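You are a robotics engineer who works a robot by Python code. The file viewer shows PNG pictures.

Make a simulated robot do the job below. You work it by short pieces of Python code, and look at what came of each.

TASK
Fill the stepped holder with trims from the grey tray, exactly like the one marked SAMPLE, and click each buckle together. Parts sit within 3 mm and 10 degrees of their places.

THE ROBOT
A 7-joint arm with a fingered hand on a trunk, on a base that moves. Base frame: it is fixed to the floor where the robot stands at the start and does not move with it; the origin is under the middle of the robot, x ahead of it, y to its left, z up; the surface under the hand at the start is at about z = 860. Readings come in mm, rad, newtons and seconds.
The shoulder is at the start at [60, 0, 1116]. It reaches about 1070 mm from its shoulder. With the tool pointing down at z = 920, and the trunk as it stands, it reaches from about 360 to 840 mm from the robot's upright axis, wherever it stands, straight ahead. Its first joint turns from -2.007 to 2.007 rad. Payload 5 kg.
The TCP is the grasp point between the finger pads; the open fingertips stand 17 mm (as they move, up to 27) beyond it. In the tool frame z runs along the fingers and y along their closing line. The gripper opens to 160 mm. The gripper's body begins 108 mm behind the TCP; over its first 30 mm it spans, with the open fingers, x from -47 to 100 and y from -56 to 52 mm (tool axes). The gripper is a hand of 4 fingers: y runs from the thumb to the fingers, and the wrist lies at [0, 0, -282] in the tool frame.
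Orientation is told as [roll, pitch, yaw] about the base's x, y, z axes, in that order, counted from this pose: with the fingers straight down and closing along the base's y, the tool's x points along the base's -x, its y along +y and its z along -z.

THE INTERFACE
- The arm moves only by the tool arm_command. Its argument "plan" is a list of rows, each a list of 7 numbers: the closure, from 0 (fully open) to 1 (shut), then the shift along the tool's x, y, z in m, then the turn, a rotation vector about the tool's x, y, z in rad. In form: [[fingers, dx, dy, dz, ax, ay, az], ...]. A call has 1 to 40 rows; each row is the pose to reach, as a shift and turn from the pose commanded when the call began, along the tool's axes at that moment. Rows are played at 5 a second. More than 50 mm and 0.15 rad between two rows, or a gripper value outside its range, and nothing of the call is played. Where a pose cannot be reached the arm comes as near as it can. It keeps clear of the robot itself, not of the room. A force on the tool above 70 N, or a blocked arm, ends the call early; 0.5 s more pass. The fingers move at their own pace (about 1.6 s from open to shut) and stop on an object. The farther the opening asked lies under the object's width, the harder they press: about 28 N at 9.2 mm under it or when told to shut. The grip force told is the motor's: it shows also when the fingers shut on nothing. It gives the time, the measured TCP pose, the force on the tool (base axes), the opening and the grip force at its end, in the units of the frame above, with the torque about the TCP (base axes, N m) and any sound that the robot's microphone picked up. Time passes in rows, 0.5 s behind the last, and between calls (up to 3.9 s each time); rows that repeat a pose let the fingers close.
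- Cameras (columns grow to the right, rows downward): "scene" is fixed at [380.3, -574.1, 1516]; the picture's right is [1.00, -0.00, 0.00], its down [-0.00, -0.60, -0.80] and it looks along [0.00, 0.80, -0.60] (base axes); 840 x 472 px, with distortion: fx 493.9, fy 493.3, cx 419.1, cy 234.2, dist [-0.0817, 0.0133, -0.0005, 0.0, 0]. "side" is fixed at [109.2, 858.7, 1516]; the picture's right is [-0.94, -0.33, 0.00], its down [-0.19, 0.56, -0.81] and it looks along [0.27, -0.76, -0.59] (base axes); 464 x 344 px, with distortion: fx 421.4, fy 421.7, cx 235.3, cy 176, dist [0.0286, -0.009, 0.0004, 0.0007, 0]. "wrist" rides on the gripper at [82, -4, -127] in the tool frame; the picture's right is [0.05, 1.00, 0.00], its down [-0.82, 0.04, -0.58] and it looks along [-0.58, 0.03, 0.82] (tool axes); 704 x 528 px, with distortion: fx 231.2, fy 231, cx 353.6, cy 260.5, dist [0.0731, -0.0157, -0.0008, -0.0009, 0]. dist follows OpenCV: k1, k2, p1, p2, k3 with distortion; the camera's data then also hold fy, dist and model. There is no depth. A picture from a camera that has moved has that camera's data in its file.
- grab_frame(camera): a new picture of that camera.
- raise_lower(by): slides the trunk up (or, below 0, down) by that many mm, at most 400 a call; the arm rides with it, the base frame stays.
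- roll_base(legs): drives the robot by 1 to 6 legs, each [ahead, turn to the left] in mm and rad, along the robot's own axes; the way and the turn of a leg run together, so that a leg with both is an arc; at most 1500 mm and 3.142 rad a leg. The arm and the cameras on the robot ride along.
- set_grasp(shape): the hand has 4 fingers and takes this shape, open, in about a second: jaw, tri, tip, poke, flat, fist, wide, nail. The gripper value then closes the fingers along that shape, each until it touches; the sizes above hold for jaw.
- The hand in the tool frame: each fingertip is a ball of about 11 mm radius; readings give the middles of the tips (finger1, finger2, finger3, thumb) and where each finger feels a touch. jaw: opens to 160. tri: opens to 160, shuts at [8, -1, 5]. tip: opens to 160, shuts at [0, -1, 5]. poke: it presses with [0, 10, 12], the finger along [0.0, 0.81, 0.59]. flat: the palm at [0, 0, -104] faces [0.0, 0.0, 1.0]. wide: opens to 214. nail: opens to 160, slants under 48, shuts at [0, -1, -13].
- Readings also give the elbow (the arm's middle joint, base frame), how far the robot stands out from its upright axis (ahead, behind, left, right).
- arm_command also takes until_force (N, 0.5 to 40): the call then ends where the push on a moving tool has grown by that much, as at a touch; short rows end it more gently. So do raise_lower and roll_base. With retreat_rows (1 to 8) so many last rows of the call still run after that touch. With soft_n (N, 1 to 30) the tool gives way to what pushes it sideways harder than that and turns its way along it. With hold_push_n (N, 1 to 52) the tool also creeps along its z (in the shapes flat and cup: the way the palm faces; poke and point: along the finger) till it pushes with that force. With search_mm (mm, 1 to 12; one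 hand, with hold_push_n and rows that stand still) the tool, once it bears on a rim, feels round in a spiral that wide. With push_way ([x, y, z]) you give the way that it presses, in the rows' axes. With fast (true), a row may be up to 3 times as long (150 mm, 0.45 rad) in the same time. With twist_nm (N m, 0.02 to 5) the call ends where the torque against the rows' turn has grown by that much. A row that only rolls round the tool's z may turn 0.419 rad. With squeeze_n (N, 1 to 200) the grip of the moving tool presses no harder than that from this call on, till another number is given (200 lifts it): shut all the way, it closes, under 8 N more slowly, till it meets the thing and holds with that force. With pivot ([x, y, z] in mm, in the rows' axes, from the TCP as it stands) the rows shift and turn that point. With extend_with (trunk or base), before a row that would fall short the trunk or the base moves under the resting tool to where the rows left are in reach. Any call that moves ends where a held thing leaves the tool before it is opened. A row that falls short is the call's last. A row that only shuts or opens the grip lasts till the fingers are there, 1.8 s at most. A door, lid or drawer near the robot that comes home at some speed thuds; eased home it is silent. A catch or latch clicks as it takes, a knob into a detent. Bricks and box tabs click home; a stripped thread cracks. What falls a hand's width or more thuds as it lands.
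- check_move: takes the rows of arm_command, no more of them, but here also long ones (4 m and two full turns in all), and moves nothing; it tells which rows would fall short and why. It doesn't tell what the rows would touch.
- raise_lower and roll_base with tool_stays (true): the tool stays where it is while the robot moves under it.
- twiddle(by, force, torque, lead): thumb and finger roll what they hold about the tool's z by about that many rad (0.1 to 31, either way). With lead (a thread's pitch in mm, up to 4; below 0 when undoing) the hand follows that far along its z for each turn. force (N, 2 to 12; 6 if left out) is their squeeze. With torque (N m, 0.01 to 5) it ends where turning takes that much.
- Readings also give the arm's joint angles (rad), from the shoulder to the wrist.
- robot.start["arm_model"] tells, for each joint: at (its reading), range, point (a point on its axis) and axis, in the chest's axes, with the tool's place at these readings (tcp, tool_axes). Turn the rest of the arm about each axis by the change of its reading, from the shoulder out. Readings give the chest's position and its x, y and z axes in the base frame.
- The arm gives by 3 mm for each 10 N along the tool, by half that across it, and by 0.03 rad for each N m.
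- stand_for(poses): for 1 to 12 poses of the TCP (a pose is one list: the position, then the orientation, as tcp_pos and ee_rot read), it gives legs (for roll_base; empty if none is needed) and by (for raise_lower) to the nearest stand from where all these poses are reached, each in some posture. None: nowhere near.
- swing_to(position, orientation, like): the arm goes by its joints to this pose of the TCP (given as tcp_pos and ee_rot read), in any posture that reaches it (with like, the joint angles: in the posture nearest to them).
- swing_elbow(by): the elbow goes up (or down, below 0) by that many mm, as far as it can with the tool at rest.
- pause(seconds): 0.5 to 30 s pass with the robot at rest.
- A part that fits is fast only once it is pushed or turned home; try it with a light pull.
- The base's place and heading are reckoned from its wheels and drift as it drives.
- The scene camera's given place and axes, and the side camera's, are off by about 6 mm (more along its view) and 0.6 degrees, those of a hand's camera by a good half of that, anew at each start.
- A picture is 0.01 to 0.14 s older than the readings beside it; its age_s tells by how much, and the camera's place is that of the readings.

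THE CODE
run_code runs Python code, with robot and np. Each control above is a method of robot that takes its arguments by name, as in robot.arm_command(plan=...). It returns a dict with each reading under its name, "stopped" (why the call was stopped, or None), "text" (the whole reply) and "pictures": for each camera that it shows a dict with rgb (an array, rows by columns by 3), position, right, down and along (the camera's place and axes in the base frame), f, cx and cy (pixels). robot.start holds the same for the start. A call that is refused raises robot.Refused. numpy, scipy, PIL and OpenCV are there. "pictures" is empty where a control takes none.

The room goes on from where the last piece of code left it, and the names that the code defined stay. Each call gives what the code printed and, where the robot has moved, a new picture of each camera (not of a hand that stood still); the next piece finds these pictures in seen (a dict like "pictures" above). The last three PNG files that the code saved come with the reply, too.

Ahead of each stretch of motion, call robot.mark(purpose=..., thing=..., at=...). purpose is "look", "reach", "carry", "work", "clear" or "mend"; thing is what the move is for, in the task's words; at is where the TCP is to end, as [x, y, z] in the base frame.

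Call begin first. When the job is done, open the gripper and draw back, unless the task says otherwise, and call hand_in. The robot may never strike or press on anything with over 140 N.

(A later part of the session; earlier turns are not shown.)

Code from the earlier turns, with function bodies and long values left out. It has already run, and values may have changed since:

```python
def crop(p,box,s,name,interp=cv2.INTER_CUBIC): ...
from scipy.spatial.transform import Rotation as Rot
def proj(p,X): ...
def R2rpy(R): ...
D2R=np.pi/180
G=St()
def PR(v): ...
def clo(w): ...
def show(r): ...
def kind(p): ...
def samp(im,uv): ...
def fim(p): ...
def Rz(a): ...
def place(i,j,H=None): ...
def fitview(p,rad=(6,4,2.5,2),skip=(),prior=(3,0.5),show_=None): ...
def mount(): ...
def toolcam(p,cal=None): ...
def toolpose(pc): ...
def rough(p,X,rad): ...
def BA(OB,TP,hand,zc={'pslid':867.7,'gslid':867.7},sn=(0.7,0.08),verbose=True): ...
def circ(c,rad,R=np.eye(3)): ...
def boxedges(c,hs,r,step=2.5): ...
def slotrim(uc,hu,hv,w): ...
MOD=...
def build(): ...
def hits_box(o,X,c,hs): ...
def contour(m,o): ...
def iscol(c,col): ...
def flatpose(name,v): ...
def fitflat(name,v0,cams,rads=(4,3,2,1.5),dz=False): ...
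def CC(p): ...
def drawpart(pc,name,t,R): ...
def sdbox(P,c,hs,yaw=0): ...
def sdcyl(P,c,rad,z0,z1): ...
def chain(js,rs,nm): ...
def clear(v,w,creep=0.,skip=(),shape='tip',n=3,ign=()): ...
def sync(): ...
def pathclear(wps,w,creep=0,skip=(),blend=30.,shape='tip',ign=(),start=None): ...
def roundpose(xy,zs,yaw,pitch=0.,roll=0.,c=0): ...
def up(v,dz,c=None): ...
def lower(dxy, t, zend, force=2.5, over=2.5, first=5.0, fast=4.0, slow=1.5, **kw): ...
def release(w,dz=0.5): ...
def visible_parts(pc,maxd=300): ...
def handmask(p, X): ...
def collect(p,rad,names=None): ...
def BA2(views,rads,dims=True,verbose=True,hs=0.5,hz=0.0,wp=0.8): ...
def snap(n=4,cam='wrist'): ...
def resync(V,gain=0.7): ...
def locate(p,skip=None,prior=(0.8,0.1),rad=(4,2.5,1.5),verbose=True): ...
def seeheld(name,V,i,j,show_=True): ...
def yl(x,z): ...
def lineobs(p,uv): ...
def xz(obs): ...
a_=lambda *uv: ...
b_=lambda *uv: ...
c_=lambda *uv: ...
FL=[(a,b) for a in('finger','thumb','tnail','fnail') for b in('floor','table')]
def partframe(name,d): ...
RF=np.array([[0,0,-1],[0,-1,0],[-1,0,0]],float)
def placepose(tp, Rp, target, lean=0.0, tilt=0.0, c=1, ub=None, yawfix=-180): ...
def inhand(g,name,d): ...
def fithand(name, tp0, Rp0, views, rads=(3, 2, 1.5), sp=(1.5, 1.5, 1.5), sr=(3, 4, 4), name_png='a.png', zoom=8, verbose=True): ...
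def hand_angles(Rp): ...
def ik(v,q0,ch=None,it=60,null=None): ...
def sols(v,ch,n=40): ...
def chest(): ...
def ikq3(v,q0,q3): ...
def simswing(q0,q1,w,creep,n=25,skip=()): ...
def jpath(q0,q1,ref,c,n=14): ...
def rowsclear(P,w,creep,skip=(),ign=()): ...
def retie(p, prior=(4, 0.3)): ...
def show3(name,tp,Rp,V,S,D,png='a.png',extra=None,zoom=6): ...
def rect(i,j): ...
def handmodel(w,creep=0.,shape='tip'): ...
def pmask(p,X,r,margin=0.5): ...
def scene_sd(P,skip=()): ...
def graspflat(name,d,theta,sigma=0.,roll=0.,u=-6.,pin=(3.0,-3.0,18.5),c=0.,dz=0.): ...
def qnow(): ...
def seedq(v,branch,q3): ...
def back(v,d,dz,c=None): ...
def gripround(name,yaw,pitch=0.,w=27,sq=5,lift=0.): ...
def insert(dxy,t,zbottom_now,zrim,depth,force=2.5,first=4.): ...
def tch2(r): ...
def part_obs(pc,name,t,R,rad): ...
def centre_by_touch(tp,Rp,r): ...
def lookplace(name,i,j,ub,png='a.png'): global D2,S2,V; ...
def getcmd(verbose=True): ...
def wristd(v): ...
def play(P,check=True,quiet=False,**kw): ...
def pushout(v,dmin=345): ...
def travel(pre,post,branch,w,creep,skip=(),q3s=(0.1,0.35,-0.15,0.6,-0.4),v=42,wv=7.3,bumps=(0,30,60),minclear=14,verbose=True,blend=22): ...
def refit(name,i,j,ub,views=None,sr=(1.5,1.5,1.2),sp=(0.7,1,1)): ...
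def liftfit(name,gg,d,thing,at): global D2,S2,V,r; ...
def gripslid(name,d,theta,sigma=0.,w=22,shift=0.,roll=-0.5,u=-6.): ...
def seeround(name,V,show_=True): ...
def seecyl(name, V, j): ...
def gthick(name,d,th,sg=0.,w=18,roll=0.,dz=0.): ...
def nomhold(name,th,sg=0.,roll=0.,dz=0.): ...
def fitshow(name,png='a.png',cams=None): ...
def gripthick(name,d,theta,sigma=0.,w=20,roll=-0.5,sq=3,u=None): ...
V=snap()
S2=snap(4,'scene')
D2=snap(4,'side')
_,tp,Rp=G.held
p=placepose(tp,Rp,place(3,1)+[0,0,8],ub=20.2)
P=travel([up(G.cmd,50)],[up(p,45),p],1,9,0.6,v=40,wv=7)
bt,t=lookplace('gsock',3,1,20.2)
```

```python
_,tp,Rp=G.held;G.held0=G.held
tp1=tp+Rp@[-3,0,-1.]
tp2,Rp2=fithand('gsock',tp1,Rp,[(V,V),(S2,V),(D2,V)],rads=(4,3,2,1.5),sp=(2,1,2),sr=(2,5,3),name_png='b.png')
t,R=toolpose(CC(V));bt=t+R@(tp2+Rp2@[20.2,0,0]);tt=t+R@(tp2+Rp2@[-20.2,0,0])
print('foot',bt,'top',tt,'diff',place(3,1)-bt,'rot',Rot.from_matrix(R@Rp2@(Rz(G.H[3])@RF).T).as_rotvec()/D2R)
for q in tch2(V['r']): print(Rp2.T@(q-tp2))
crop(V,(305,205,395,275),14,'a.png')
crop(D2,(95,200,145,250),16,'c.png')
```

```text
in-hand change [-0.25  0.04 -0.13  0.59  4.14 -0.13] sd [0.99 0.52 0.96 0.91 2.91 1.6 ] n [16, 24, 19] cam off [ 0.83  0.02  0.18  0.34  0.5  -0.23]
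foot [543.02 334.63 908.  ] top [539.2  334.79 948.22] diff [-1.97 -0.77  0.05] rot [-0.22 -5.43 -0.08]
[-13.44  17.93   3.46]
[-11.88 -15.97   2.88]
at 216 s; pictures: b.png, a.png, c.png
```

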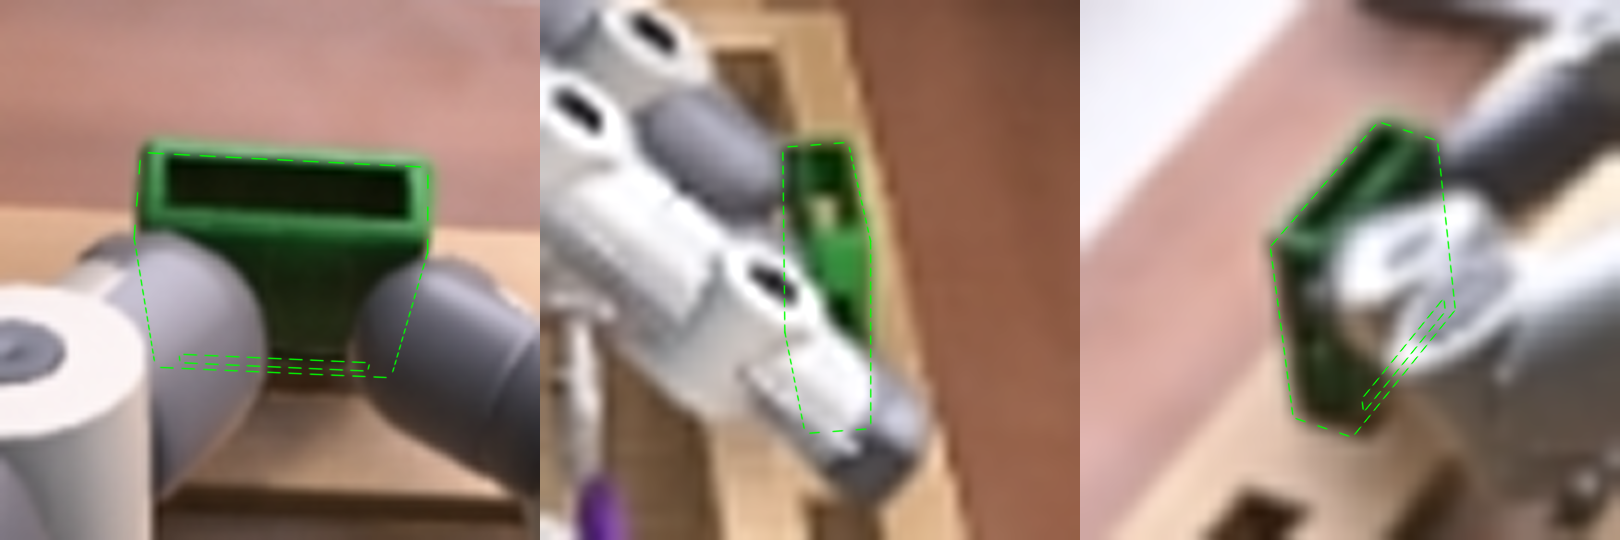

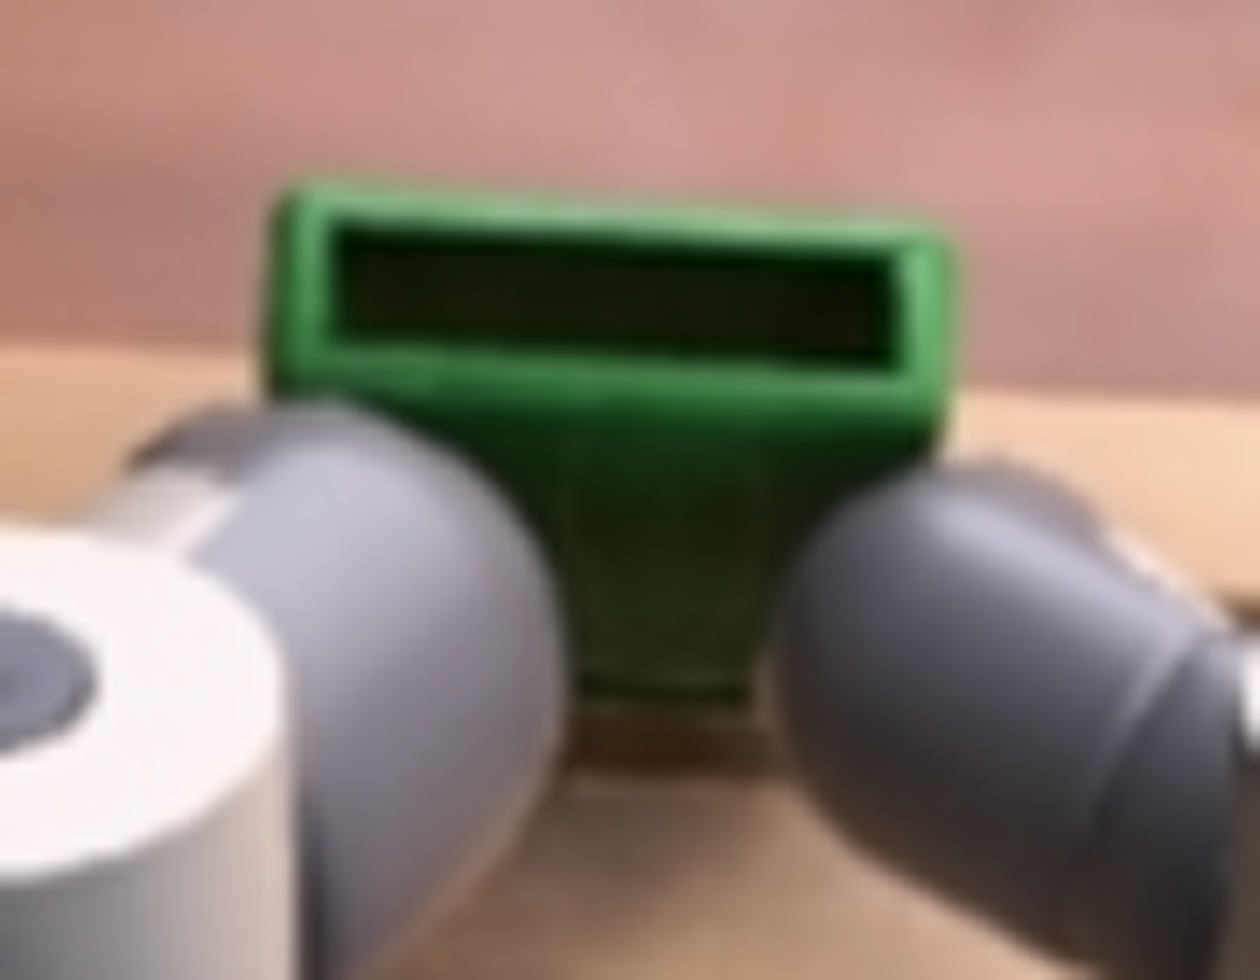

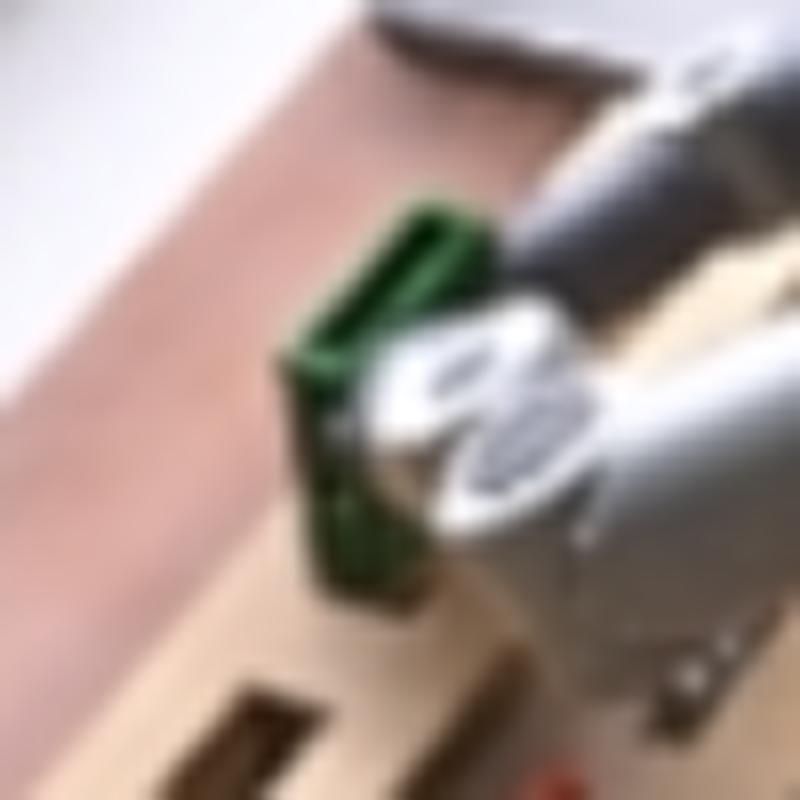

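```python
print(MOD['sock']['boxes'],MOD['sock']['slots']); print(MOD['plug']['boxes'],MOD['plug']['slots'])
pc=CC(V);im=V['rgb'].astype(int)
print('col 349');
for y in range(214,266): print(y,im[y,346:353].mean(0).round())
```

```text
[((np.float64(0.0), np.float64(0.0), np.float64(0.0)), (np.float64(20.197223845827143), np.float64(16.67655680416837), np.float64(5.933445765476324)), 1.2)] [(np.float64(15.41623849101782), np.float64(1.6099236398847723), np.float64(12.936965278385161), np.float64(5.933445765476324))]
[((np.float64(0.0), np.float64(0.0), np.float64(0.0)), (np.float64(10.362759476713412), np.float64(16.572868523743463), np.float64(4.618932679722776)), 1.2), ((np.float64(21.27092734693806), np.float64(0.0), np.float64(0.0)), (np.float64(10.908167870224645), np.float64(2.4105990579990495), np.float64(2.96931386553607)), 0.3), ((np.float64(18.543885379381898), np.float64(12.253878544828499), np.float64(0.0)), (np.float64(8.181125902668484), np.float64(1.2052995289995247), np.float64(2.96931386553607)), 0.3), ((np.float64(18.543885379381898), np.float64(-12.253878544828499), np.float64(0.0)), (np.float64(8.181125902668484), np.float64(1.2052995289995247), np.float64(2.96931386553607)), 0.3)] [(np.float64(-5.017757220303336), np.float64(1.52714350183145), np.float64(12.856528309328265), np.float64(4.618932679722776)), (np.float64(2.181633574044929), np.float64(1.52714350183145), np.float64(12.856528309328265), np.float64(4.618932679722776))]
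col 349
214 [203. 155. 147.]
215 [202. 153. 145.]
216 [200. 153. 145.]
217 [195. 153. 143.]
218 [183. 156. 140.]
219 [166. 168. 139.]
220 [144. 176. 136.]
221 [ 85. 127.  87.]
222 [25. 57. 25.]
223 [ 7. 25.  3.]
224 [15. 25.  7.]
225 [18. 24.  8.]
226 [19. 25.  9.]
227 [20. 25.  9.]
228 [17. 26.  8.]
229 [15. 33.  8.]
230 [34. 70. 33.]
231 [ 62. 114.  66.]
232 [ 59. 118.  65.]
233 [39. 95. 46.]
234 [24. 71. 29.]
235 [18. 55. 19.]
236 [20. 49. 18.]
237 [21. 45. 17.]
238 [21. 41. 16.]
239 [22. 39. 15.]
240 [22. 36. 14.]
241 [22. 34. 13.]
242 [24. 33. 14.]
243 [25. 34. 15.]
244 [28. 36. 16.]
245 [30. 37. 17.]
246 [31. 39. 18.]
247 [33. 40. 19.]
248 [34. 41. 20.]
249 [34. 40. 20.]
250 [36. 40. 20.]
251 [37. 40. 22.]
252 [40. 42. 25.]
253 [35. 37. 21.]
254 [32. 31. 16.]
255 [47. 42. 26.]
256 [50. 38. 22.]
257 [51. 34. 19.]
258 [52. 33. 18.]
259 [55. 35. 20.]
260 [76. 54. 39.]
261 [95. 73. 59.]
262 [92. 71. 58.]
263 [94. 74. 62.]
264 [98. 77. 66.]
265 [102.  81.  69.]
at 216 s; pictures: none, as the robot has not moved
```

```python
MW,MT=13.9,3.55
def mouthmodel():
    X=[];T=[];N=[]
    for s_ in(1,-1):
        for v_ in np.linspace(-11.5,11.5,11): X.append([-20.2,v_,s_*MT]);T.append([0,1,0]);N.append([0,0,s_])
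        for w_ in(-1.6,0,1.6): X.append([-20.2,s_*MW,w_]);T.append([0,0,1]);N.append([0,s_,0])
    return np.array(X,float),np.array(T,float),np.array(N,float)
def mouth_obs(pc,name,t,R,rad):
    X,T,N=mouthmodel();Xw=X@R.T+t;uv=proj(pc,Xw);tt=proj(pc,Xw+T@R.T*0.5)-uv;tt/=np.linalg.norm(tt,axis=1)[:,None]
    n=np.stack([-tt[:,1],tt[:,0]],1);n*=np.sign(((proj(pc,Xw+N@R.T*0.5)-uv)*n).sum(1))[:,None]
    o=np.arange(-rad-2,rad+2.01,0.25);F=fim(pc)
    pr=(sum(samp(F,uv[:,None]+tt[:,None]*k+n[:,None]*o[None,:,None]) for k in(-0.7,0,0.7))/3).max(2)
    g=pr[:,4:]-pr[:,:-4];oo=o[2:-2];k=np.argmax(g*np.exp(-0.5*(oo/(1.5*rad))**2)*(np.abs(oo)<=rad),1);i=np.arange(len(k))
    idx=np.clip(k[:,None]+np.arange(-4,5),0,len(oo)-1);ww=np.clip(g[i[:,None],idx]-0.5*g[i,k][:,None],0,None)+1e-9
    off=(ww*oo[idx]).sum(1)/ww.sum(1);ok=(g[i,k]>10)&(np.abs(off)<rad)
    return X[ok],(uv+n*off[:,None])[ok],n[ok]
_part_obs=part_obs
def part_obs(pc,name,t,R,rad):
    X,uv,n=_part_obs(pc,name,t,R,rad)
    if name[1:]=='sock' and kind(pc)=='wrist':
        o=R.T@(pc['position']-t)
        if -o[0]/np.linalg.norm(o)>0.5:
            X2,uv2,n2=mouth_obs(pc,name,t,R,rad);return np.vstack([X,X2]),np.vstack([uv,uv2]),np.vstack([n,n2])
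    return X,uv,n
_drawpart=drawpart
def drawpart(pc,name,t,R):
    L=_drawpart(pc,name,t,R)
    if name[1:]=='sock' and (R.T@(pc['position']-t))[0]<-30:
        X,T,N=mouthmodel();X=X@R.T+t;T=T@R.T;L=L+list(np.stack([proj(pc,X-T*0.6),proj(pc,X+T*0.6)],1))
    return L
try: print(kind(CC(V)))
except Exception as e: print(e)
tp3,Rp3=fithand('gsock',tp2,Rp2,[(V,V),(S2,V),(D2,V)],rads=(3,2,1.5),sp=(1,1,2),sr=(2,3,2),name_png='b.png')
t,R=toolpose(CC(V));bt=t+R@(tp3+Rp3@[20.2,0,0]);tt=t+R@(tp3+Rp3@[-20.2,0,0])
print('foot',bt,'top',tt,'diff',place(3,1)-bt,'rot',Rot.from_matrix(R@Rp3@(Rz(G.H[3])@RF).T).as_rotvec()/D2R)
pc=CC(V);print('foot front edge row',proj(pc,t+R@(tp3+Rp3@[19.5,0,5.9])),'rim front',proj(pc,place(3,1)-[6.58,0,0]),'top far edge',proj(pc,t+R@(tp3+Rp3@[-20,0,-5.7])))
X,uv,n=mouth_obs(pc,'gsock',t+R@tp3,R@Rp3,2);print(np.c_[X[:,1:],((uv-proj(pc,X@(R@Rp3).T+t+R@tp3))*n).sum(1)].round(2).tolist())
```

```text
wrist
in-hand change [-0.66  0.1  -0.28 -0.07 -3.83 -0.74] sd [0.85 0.45 0.82 0.81 1.98 1.38] n [39, 23, 19] cam off [-0.4  -0.21 -0.47 -0.62  0.33 -1.27]
foot [541.89 334.8  908.6 ] top [540.77 334.43 948.98] diff [-0.84 -0.93 -0.55] rot [ 0.52 -1.6   0.02]
foot front edge row [345.95 257.33] rim front [346.98 259.56] top far edge [348.61 218.79]
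[[-11.5, 3.55, -0.13], [-9.2, 3.55, -0.25], [-6.9, 3.55, -0.2], [-4.6, 3.55, -0.07], [-2.3, 3.55, -0.17], [0.0, 3.55, -0.15], [2.3, 3.55, -0.11], [4.6, 3.55, -0.14], [6.9, 3.55, -0.23], [9.2, 3.55, -0.04], [11.5, 3.55, -0.04], [13.9, -1.6, 0.19], [13.9, 0.0, 0.41], [13.9, 1.6, 0.34], [-11.5, -3.55, -0.17], [-9.2, -3.55, -0.17], [-6.9, -3.55, -0.14], [-4.6, -3.55, -0.07], [-2.3, -3.55, 0.03], [0.0, -3.55, -0.01], [2.3, -3.55, -0.1], [4.6, -3.55, -0.13], [6.9, -3.55, -0.08], [9.2, -3.55, -0.07], [11.5, -3.55, -0.05], [-13.9, -1.6, 0.12], [-13.9, 0.0, -0.07], [-13.9, 1.6, -0.2]]
at 216 s; pictures: b.png
```

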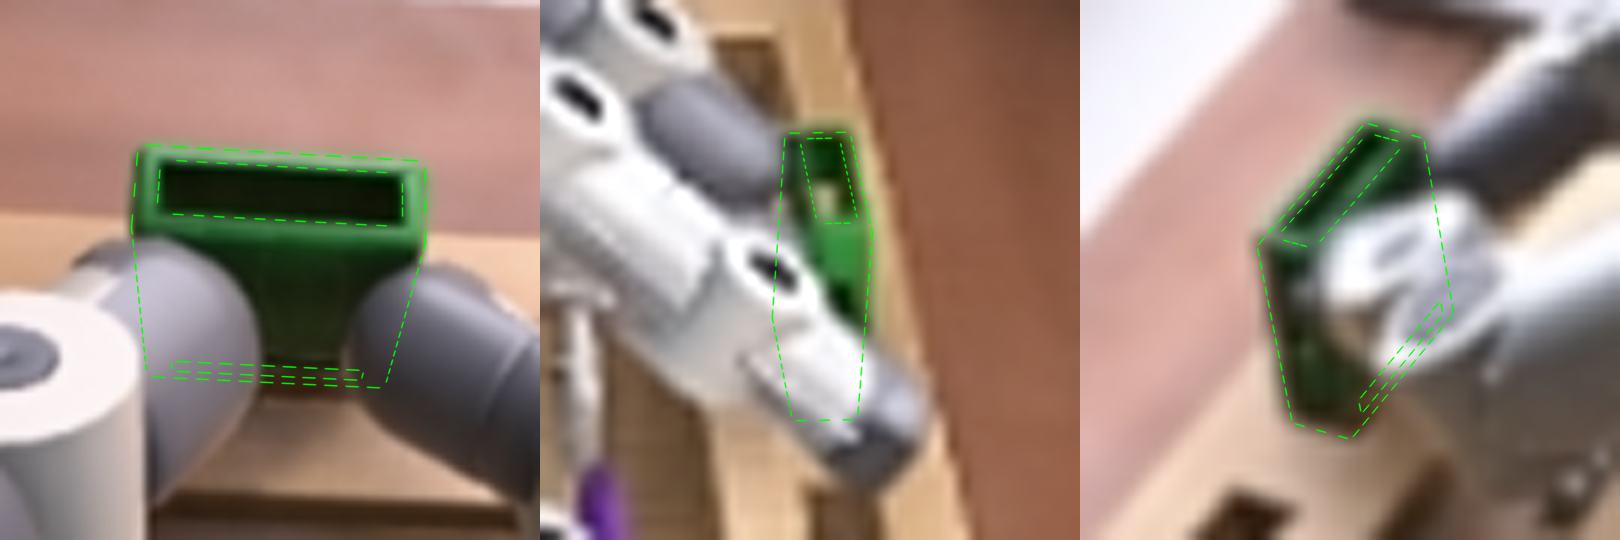

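```python
def rotabout(tp,Rp,pt,rv):
    c=tp+Rp@pt;R2=Rp@Rot.from_rotvec(np.array(rv)*D2R).as_matrix();return c-R2@pt,R2
tp4,Rp4=rotabout(tp3,Rp3,np.array([-20.2,0,0]),[0,2.0,0]);G.held=('gsock',tp4,Rp4)
bt=t+R@(tp4+Rp4@[20.2,0,0]);print(bt,Rot.from_matrix(R@Rp4@(Rz(G.H[3])@RF).T).as_rotvec()/D2R,proj(pc,t+R@(tp4+Rp4@[19.5,0,5.9])))
def corrected(target,ub,lean=0.,tilt=0.,gain=1.,grot=1.,Rw=None):
    # command that brings the held part's point (ub,0,0) to target, from the tool pose measured in V
    _,tp,Rp=G.held;t,R=toolpose(CC(V));bt=t+R@(tp+Rp@[ub,0,0])
    if Rw is None: Rw=Rz(G.H[3])@Rot.from_euler('xy',[tilt,-lean],degrees=True).as_matrix()@RF
    dR=Rot.from_rotvec(grot*Rot.from_matrix(Rw@(R@Rp).T).as_rotvec()).as_matrix()
    tn=bt+gain*(np.array(target)-bt)+dR@(t-bt);tc,Rc=PR(G.cmd);e=R2rpy(dR@Rc)/D2R;e[2]+=360*np.round((G.cmd[5]-e[2])/360)
    return np.array([*(tc+tn-t),*e,G.cmd[6]])
c=corrected(place(3,1)+[0,0,2.5],20.2,grot=0.8);print(G.cmd,c)
robot.mark(purpose='mend',thing='green buckle socket',at=[float(x) for x in up(c,-11)[:3]])
m=G.cmd+(c-G.cmd)*0.3;m[2]=c[2]
r=play([m,G.cmd+(c-G.cmd)*0.7+[0,0,(c[2]-G.cmd[2])*0.3,0,0,0,0],c])
bt,t=lookplace('gsock',3,1,20.2)
crop(V,(305,205,395,275),14,'b.png')
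```

```text
[543.3  334.79 908.66] [ 0.52 -3.6   0.01] [346.  255.9]
[ 518.37  330.46  944.51    0.64   59.88 -179.39    1.  ] [ 518.02  329.81  947.62    1.35   57.   -178.79    1.  ]
t 217.3 stop: None | meas [ 518.1   330.1   949.7     1.15   57.35 -179.28] err [ 0.08  0.29  2.08 -0.2   0.35 -0.49] 
  F [-0.3, 0.7, -0.1] T [-0.01, -0.02, 0.0] w 8.4 gf 2.7 tips [[29.4, 109.5, -3.8], [-0.6, 14.0, 6.3], [-30.3, 117.0, -7.4], [-0.4, -16.9, 4.3]] 
  q [-0.342, 0.574, 0.712, 2.276, 1.578, -1.337, 1.332] chest 1114.4 {'touch': [None, [5.4, 13.1, 17.7], None, [3.5, -20.7, 18.5]], "joints allow a turn about the tool's z of": [1.571, -4.189]}
view fit [-2.1  -0.47 -0.85 -0.15 -0.87 -0.11] n 130 med 0.18 tool [518.49 329.56 949.53] [   1.41   58.15 -179.09] minus cmd [ 0.47 -0.25  1.91]
foot [541.48 333.62 911.33] target [541.05 333.86 908.05] diff [-0.43  0.25 -3.28] rot [ 0.12 -1.17 -0.02]
touch in part [-13.56  17.25   4.44] [-11.02 -16.51   4.73]
at 217 s; pictures: scene, wrist, side, a.png, b.png
```

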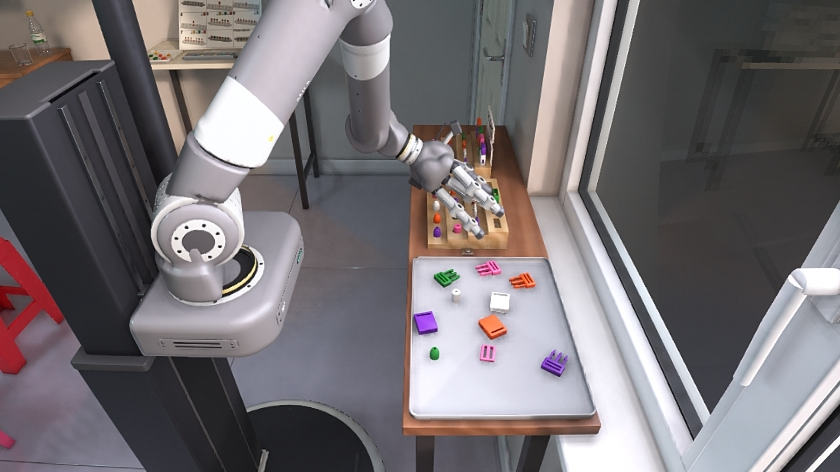

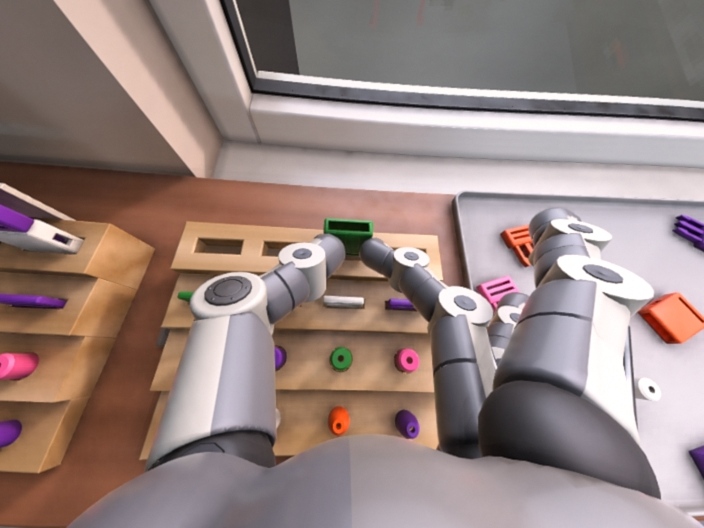

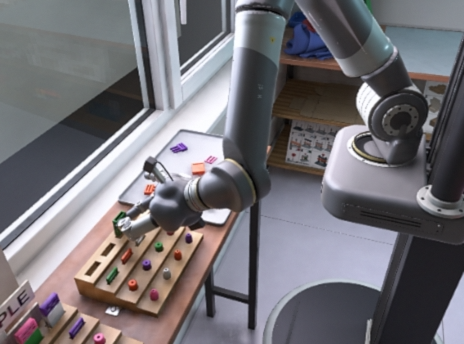

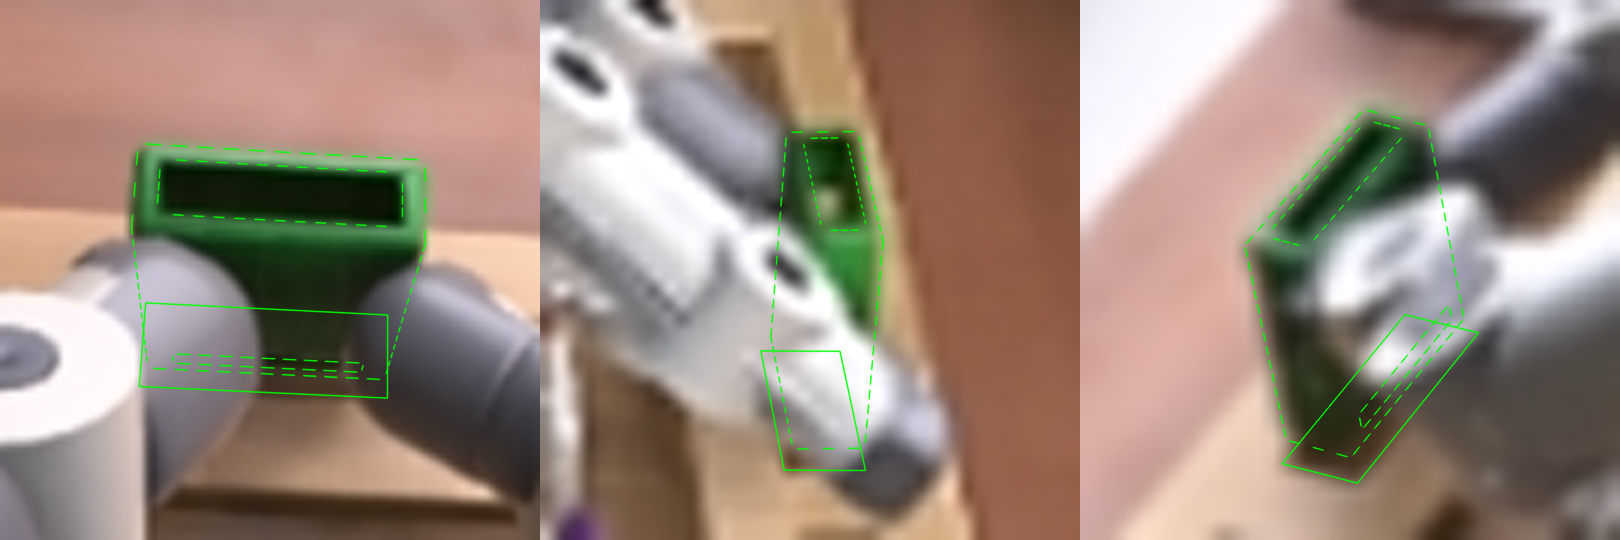

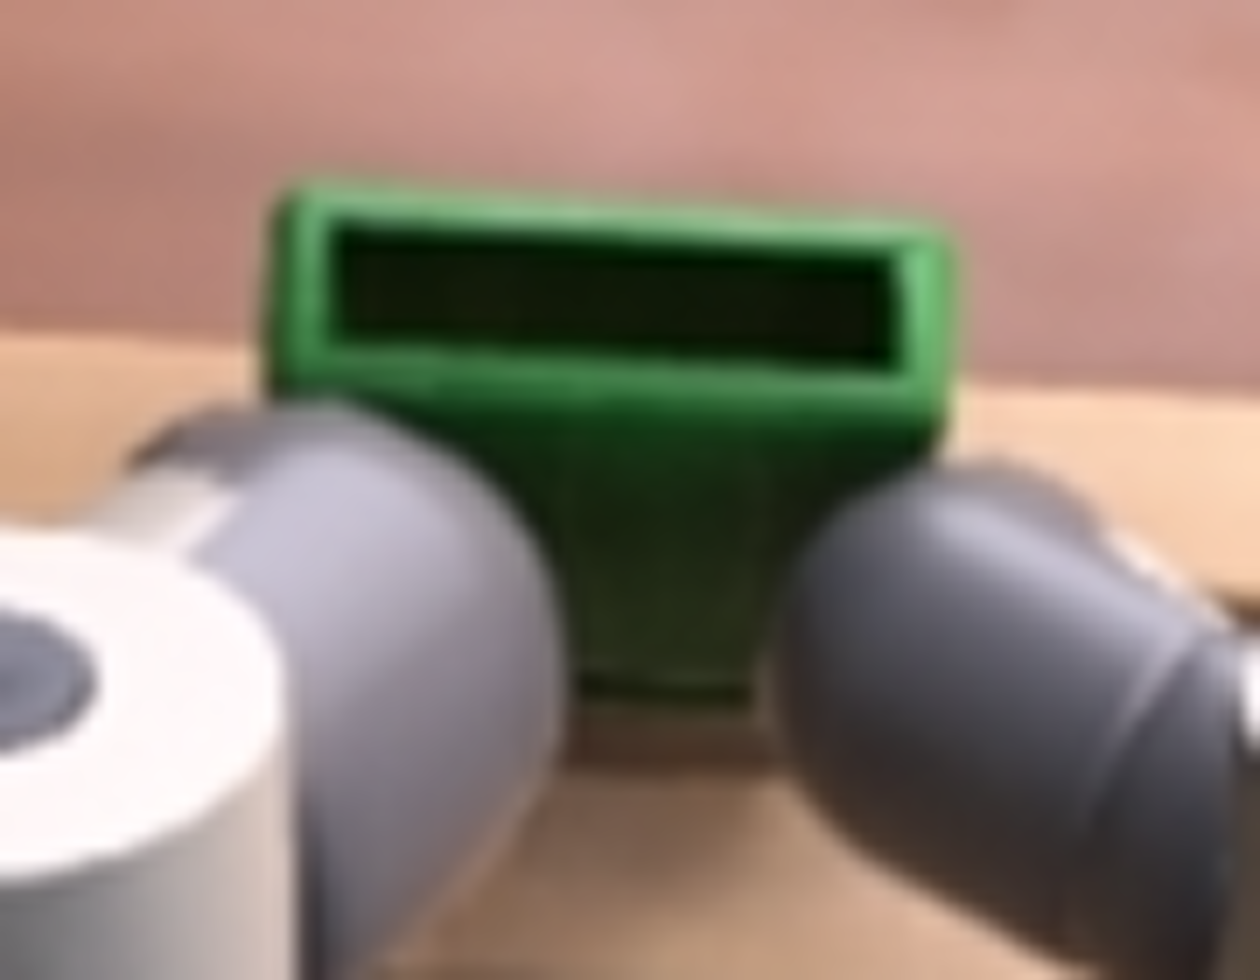

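```python
robot.mark(purpose='carry',thing='green buckle socket',at=[float(x) for x in up(G.cmd,-12)[:3]])
b=G.cmd.copy();b[0]-=0.8;b[1]+=0.1
P=[up(b,-z) for z in(0.6,2,3.3,4.6,6,8,10,12)]
z0=G.last['tcp_pos'][2];r=play(P,until_force=1.8);print(z0-r['tcp_pos'][2])
bt,t=lookplace('gsock',3,1,20.2)
crop(V,(305,205,395,275),14,'b.png')
```

```text
t 219.3 stop: None | meas [ 517.7   329.6   937.1     1.26   57.35 -179.16] err [ 0.48 -0.31  1.48 -0.09  0.35 -0.37] 
  F [0.6, -0.3, -0.2] T [0.0, 0.0, 0.01] w 8.5 gf 3.3 tips [[29.4, 109.5, -3.8], [-0.6, 14.0, 6.3], [-30.3, 117.0, -7.4], [-0.4, -16.9, 4.3]] 
  q [-0.36, 0.604, 0.695, 2.274, 1.562, -1.358, 1.367] chest 1114.4 {'touch': [None, [3.9, 13.2, 17.2], None, [3.8, -21.6, 19.7]], "joints allow a turn about the tool's z of": [1.571, -4.363]}
12.600000000000023
view fit [-1.41  0.33 -0.96 -0.02 -0.74 -0.05] n 148 med 0.16 tool [517.75 330.09 937.03] [   1.27   58.03 -179.17] minus cmd [0.53 0.18 1.41]
foot [540.65 334.22 898.78] target [541.05 333.86 908.05] diff [ 0.4  -0.35  9.27] rot [ 0.2  -1.04  0.02]
touch in part [-12.58  17.36   5.68] [-10.6  -17.41   3.56]
at 219 s; pictures: scene, wrist, side, a.png, b.png
```

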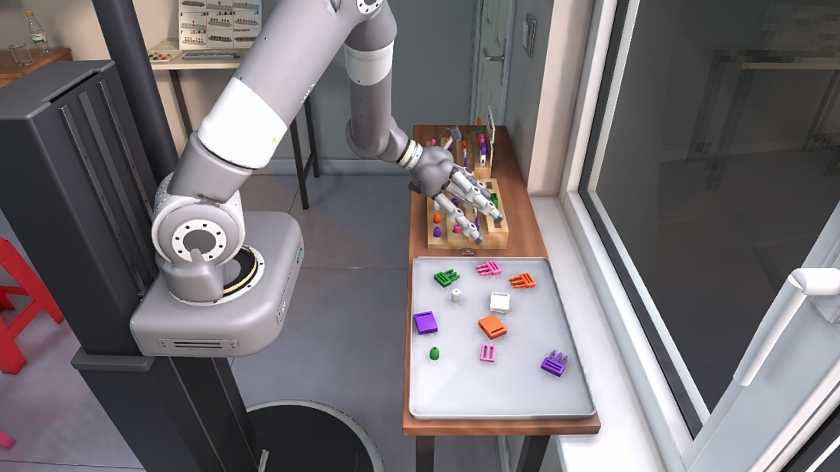

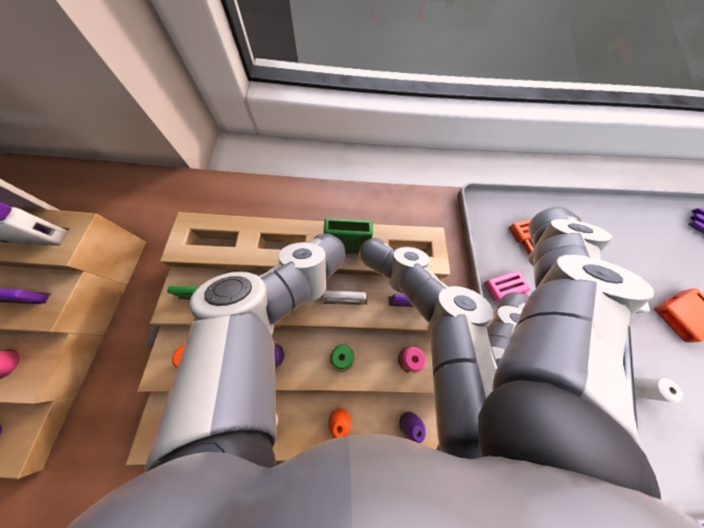

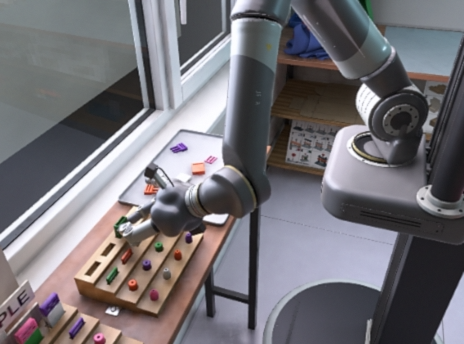

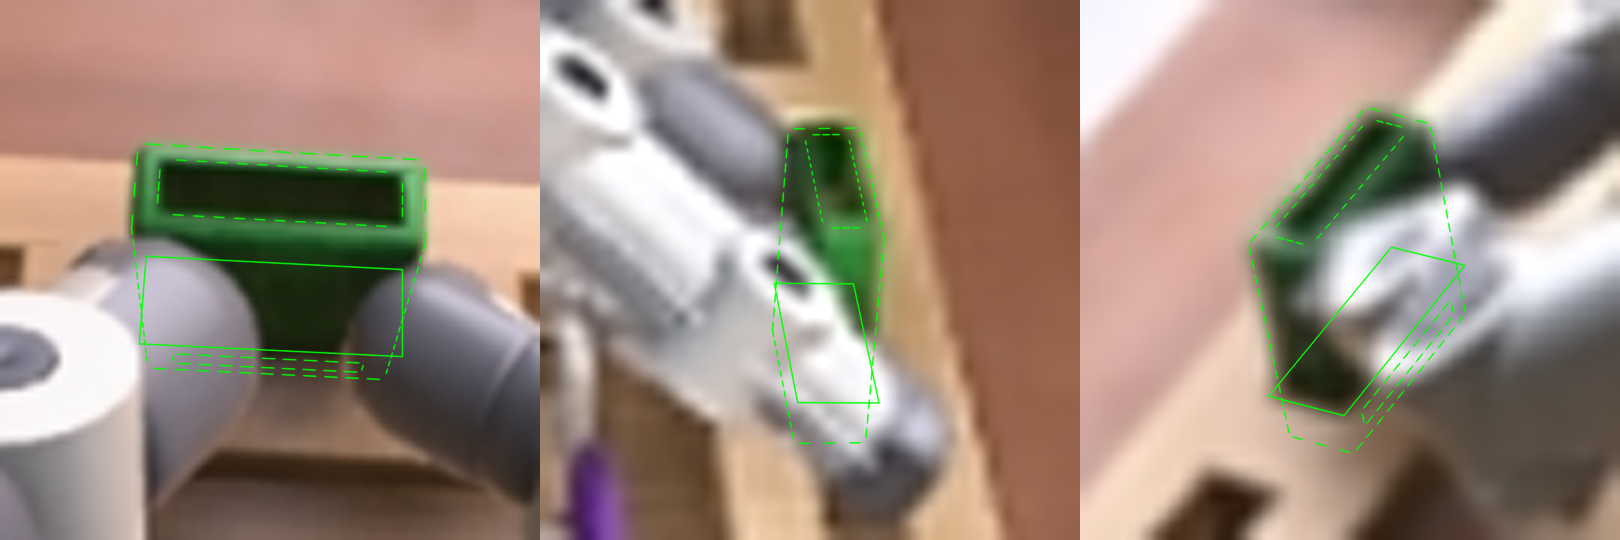

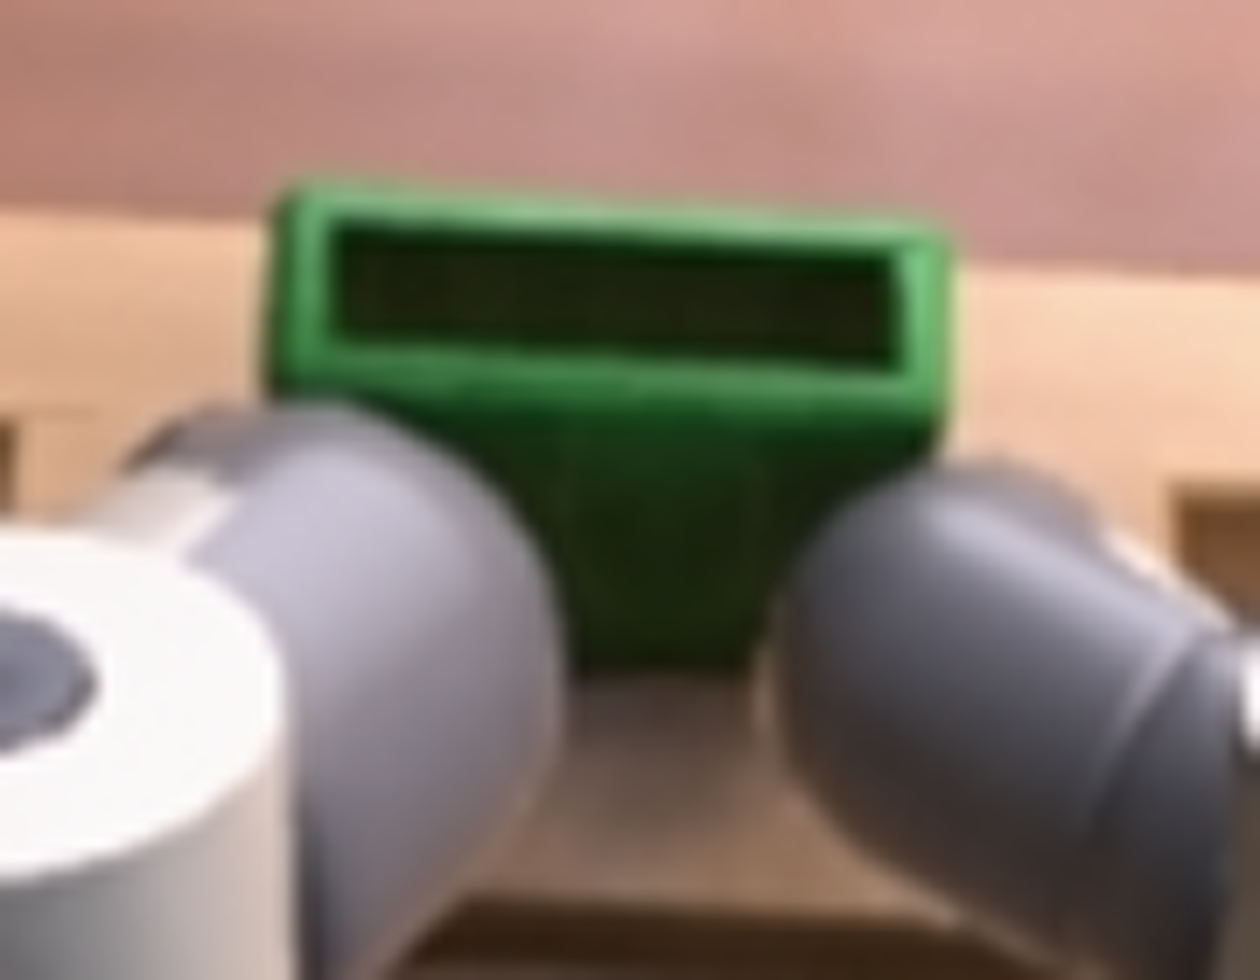

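```python
def letgo(name,i,j,w=17):
    robot.mark(purpose='clear',thing=THING[name],at=[float(x) for x in back(G.cmd,10,60)[:3]])
    c=clo(w);r=play([up(G.cmd,0,c),back(G.cmd,0.5,0,c),back(G.cmd,2,0.3,c)],quiet=True);G.placed[name]=(i,j);return r
CN={'w':'white','g':'green','o':'orange','v':'purple','p':'pink'}
THING={c+k:CN[c]+' buckle '+{'sock':'socket','plug':'plug'}[k] for c in CN for k in('sock','plug')}
name='vsock';d=G.P[name][2]-360
for th in(30,32,34):
    g=gthick(name,d,th,0,19,-0.5);print(th,g,clear(g,19,0.2,skip=(name,),ign=FL),clear(g,9,0.6,skip=(name,),ign=FL),wristd(g))
g=gthick(name,d,32,0,19,-0.5)
r=letgo('gsock',3,1);show(r)
P=travel([back(G.cmd,8,15),back(G.cmd,10,60,clo(19))],[up(g,75),up(g,14)],2,19,0.2)
print(rowsclear(P[2:],19,0.2,ign=FL))
robot.mark(purpose='reach',thing=THING[name],at=[float(x) for x in g[:3]])
r=play(P)
V=snap();S2=snap(4,'scene');D2=snap(4,'side');print(resync(V));v=fitshow(name)
```

```text
30 [ 390.22    8.88  891.23   -0.5   -30.   -256.65    0.88] [(2.3, 'finger', 'rim'), (35.1, 'thumb', 'gbell'), (40.8, 'tnail', 'window')] [(4.3, 'finger', 'rim'), (33.1, 'thumb', 'gbell'), (37.6, 'idle+', 'window')] 383.4500595602691
32 [ 390.36    8.29  891.07   -0.5   -32.   -256.65    0.88] [(2.3, 'finger', 'rim'), (34.2, 'thumb', 'gbell'), (40.8, 'tnail', 'window')] [(4.4, 'finger', 'rim'), (32.2, 'thumb', 'gbell'), (36.4, 'idle+', 'window')] 388.21943407433935
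34 [ 390.5     7.71  890.88   -0.5   -34.   -256.65    0.88] [(2.3, 'finger', 'rim'), (33.3, 'thumb', 'gbell'), (40.8, 'tnail', 'window')] [(4.4, 'finger', 'rim'), (31.3, 'thumb', 'gbell'), (35.3, 'idle+', 'window')] 393.0903367699024
t 220.6 stop: None | meas [ 516.2   331.5   938.5     1.26   57.35 -179.16] err [ 0.98  1.59  2.58 -0.09  0.35 -0.37] 
  F [-0.5, 0.4, 0.0] T [0.01, 0.0, 0.01] w 16.6 gf 0.1 tips [[29.9, 124.1, -14.9], [0.4, 18.4, 6.6], [-30.4, 123.9, -13.8], [0.5, -21.0, 3.8]] 
  q [-0.361, 0.604, 0.695, 2.276, 1.564, -1.358, 1.368] chest 1114.4 {"joints allow a turn about the tool's z of": [1.571, -4.363]}
travel q3 0.1 straight 0.4 bump 30 (27.5, 'idle-', 'wcyl') rows 22 wrist min 356
((11.1, 'tnail', 'vsock'), [390.0, 8.0, 905.0])
t 226.2 stop: None | meas [ 390.5     8.9   905.4    -0.74  -32.2  -256.52] err [ 0.14  0.61  0.33 -0.24 -0.2   0.13] 
  F [-0.4, 0.7, 0.4] T [0.0, -0.02, -0.02] w 18.3 gf 0.0 tips [[30.2, 125.2, -14.7], [0.1, 19.4, 5.8], [-30.4, 123.9, -13.8], [-0.3, -20.7, 3.7]] 
  q [1.532, 1.241, 1.511, 2.307, 2.686, -1.265, 0.644] chest 1115.0 {"joints allow a turn about the tool's z of": [2.618, -2.618]}
[0.36 0.74 0.23]
vsock was [389.14  29.32 103.35] fit [389.28  28.57 103.39  -0.  ] n [74] med 0.1707594331579249
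at 226 s; pictures: scene, wrist, side, a.png
```

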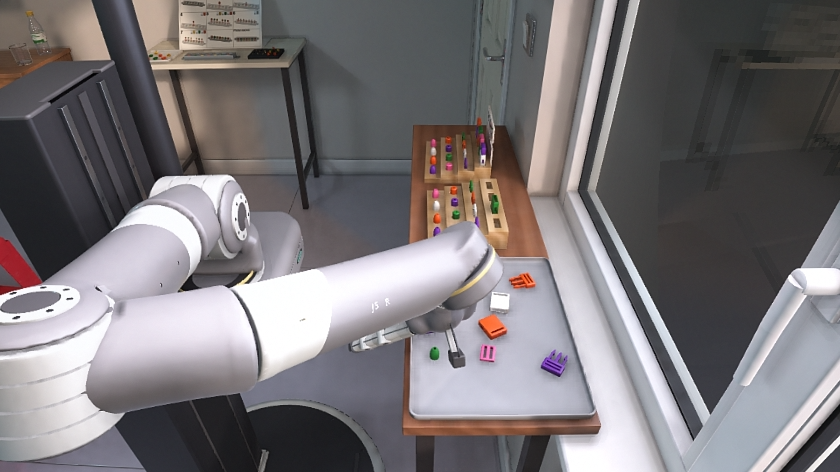

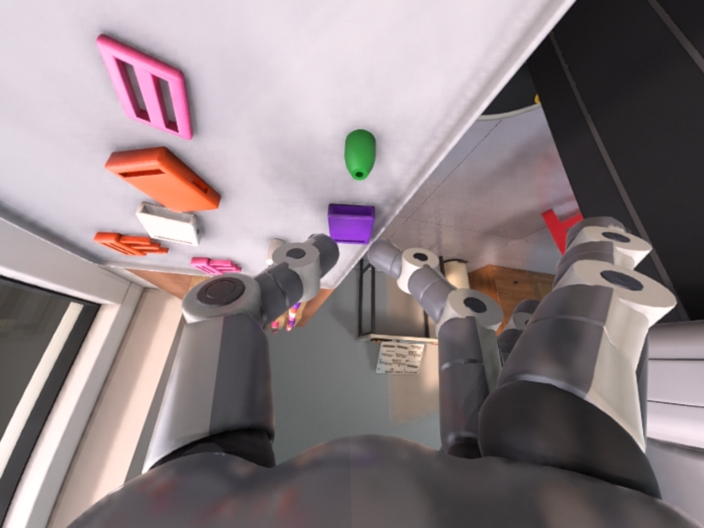

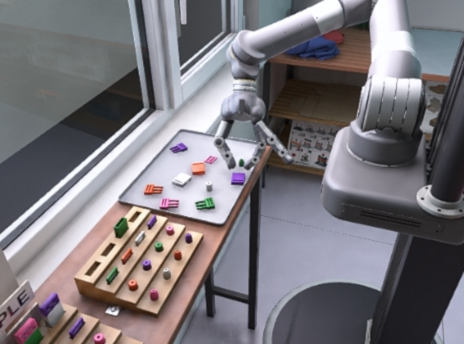

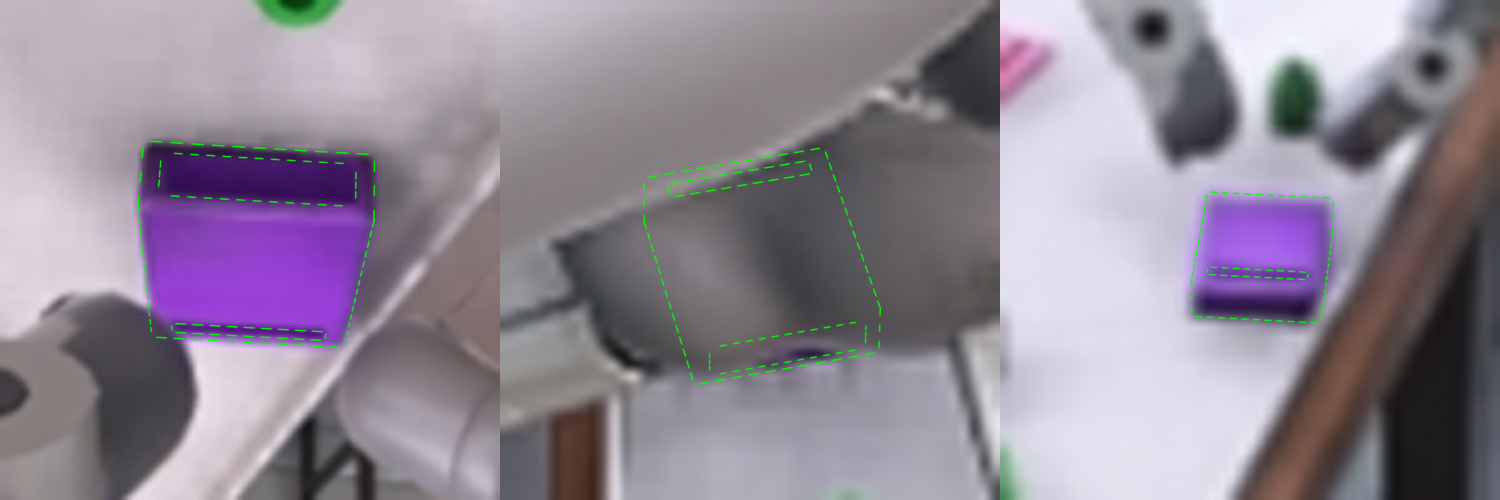

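```python
def closeon(g,r,d,sq=3,wid=33.2):
    if not r['stopped'] or r['tcp_pos'][2]>g[2]+3: print('unexpected stop');return None
    G.cmd[2]=0.5*(r['tcp_pos'][2]+g[2]);b=up(G.cmd,0.4);r=play([b,up(b,0,1)],squeeze_n=sq)
    tc_=tch2(r)
    if tc_ is None or abs(np.linalg.norm(tc_[0]-tc_[1])-wid)>3: print('check grip');return None
    gg=G.cmd.copy();gg[2]=g[2]+1.0;gg[5]=d;return gg
G.P['vsock']=np.array([389.3,28.7,103.4]);d=103.4-360
g,r=gripthick('vsock',d,32,w=18.5)
gg=closeon(g,r,d)
if gg is not None: liftfit('vsock',gg,d,THING['vsock'],[520.2,437,943])
```

```text
t 228.8 stop: stopped in row 10: the force on the tool changed by as much as was asked; the commanded pose now lies on the row's line, as far along as the tool got | meas [ 391.2     6.2   890.2    -0.8   -32.03 -256.47] err [ 0.    0.    0.   -0.3  -0.03  0.13] 
  F [-0.9, 0.0, 2.1] T [0.0, -0.03, 0.0] w 19.6 gf 0.0 tips [[30.2, 125.2, -14.7], [0.1, 19.4, 5.8], [-30.4, 123.9, -13.8], [-0.3, -20.7, 3.7]] 
  q [1.527, 1.255, 1.475, 2.307, 2.644, -1.243, 0.63] chest 1115.0 {'touch': [None, None, None, [6.2, -19.3, 13.7]], "joints allow a turn about the tool's z of": [2.618, -2.618], 'stopped in row 10': "the force on the tool changed by as much as was asked; the commanded pose now lies on the row's line, as far along as the tool got"}
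planned z 891.0689204048191 touch [None, None, None, [6.2, -19.3, 13.7]]
t 229.7 stop: None | meas [ 391.8     6.1   891.8    -0.86  -32.09 -256.58] err [ 1.06 -1.62  0.77 -0.36 -0.09  0.02] 
  F [0.0, -0.2, 4.7] T [-0.01, -0.03, 0.03] w 7.0 gf 2.7 tips [[30.2, 125.2, -14.7], [0.5, 16.2, 6.9], [-30.4, 123.9, -13.8], [0.3, -17.1, 5.5]] 
  q [1.529, 1.255, 1.477, 2.306, 2.649, -1.244, 0.63] chest 1115.1 {'touch': [None, [4.0, 14.4, 16.9], None, [5.0, -18.0, 16.8]], "joints allow a turn about the tool's z of": [2.618, -2.618]}
t 231.3 stop: None | meas [ 391.4     6.2   920.1    -0.8   -32.03 -256.52] err [ 0.66 -1.52 -0.93 -0.3  -0.03  0.08] 
  F [-0.6, 0.4, -0.3] T [-0.02, 0.01, 0.02] w 10.0 gf 3.1 tips [[30.2, 110.3, -3.8], [0.5, 16.2, 6.9], [-29.8, 110.8, -3.9], [-0.3, -18.0, 4.0]] 
  q [1.545, 1.211, 1.541, 2.3, 2.733, -1.279, 0.635] chest 1115.0 {'touch': [None, [4.1, 13.9, 17.5], None, [4.1, -19.6, 18.2]], "joints allow a turn about the tool's z of": [2.443, -2.618]}
[-6.3  -2.75 29.08] [ -0.5 -32.    0. ]
in-hand change [ 2.64 -0.32  0.53  0.81 -0.12 -0.15] sd [0.94 0.32 0.48 0.77 0.46 0.96] n [41, 0, 59] cam off [-0.   -0.   -0.    0.11 -0.3  -0.01]
[-8.82 -3.06 30.04] [ -1.45 -31.88   0.66]
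touch in part [-17.56  17.07   3.46]
touch in part [-17.25 -16.43   3.58]
at 231 s; pictures: scene, wrist, side, a.png
```

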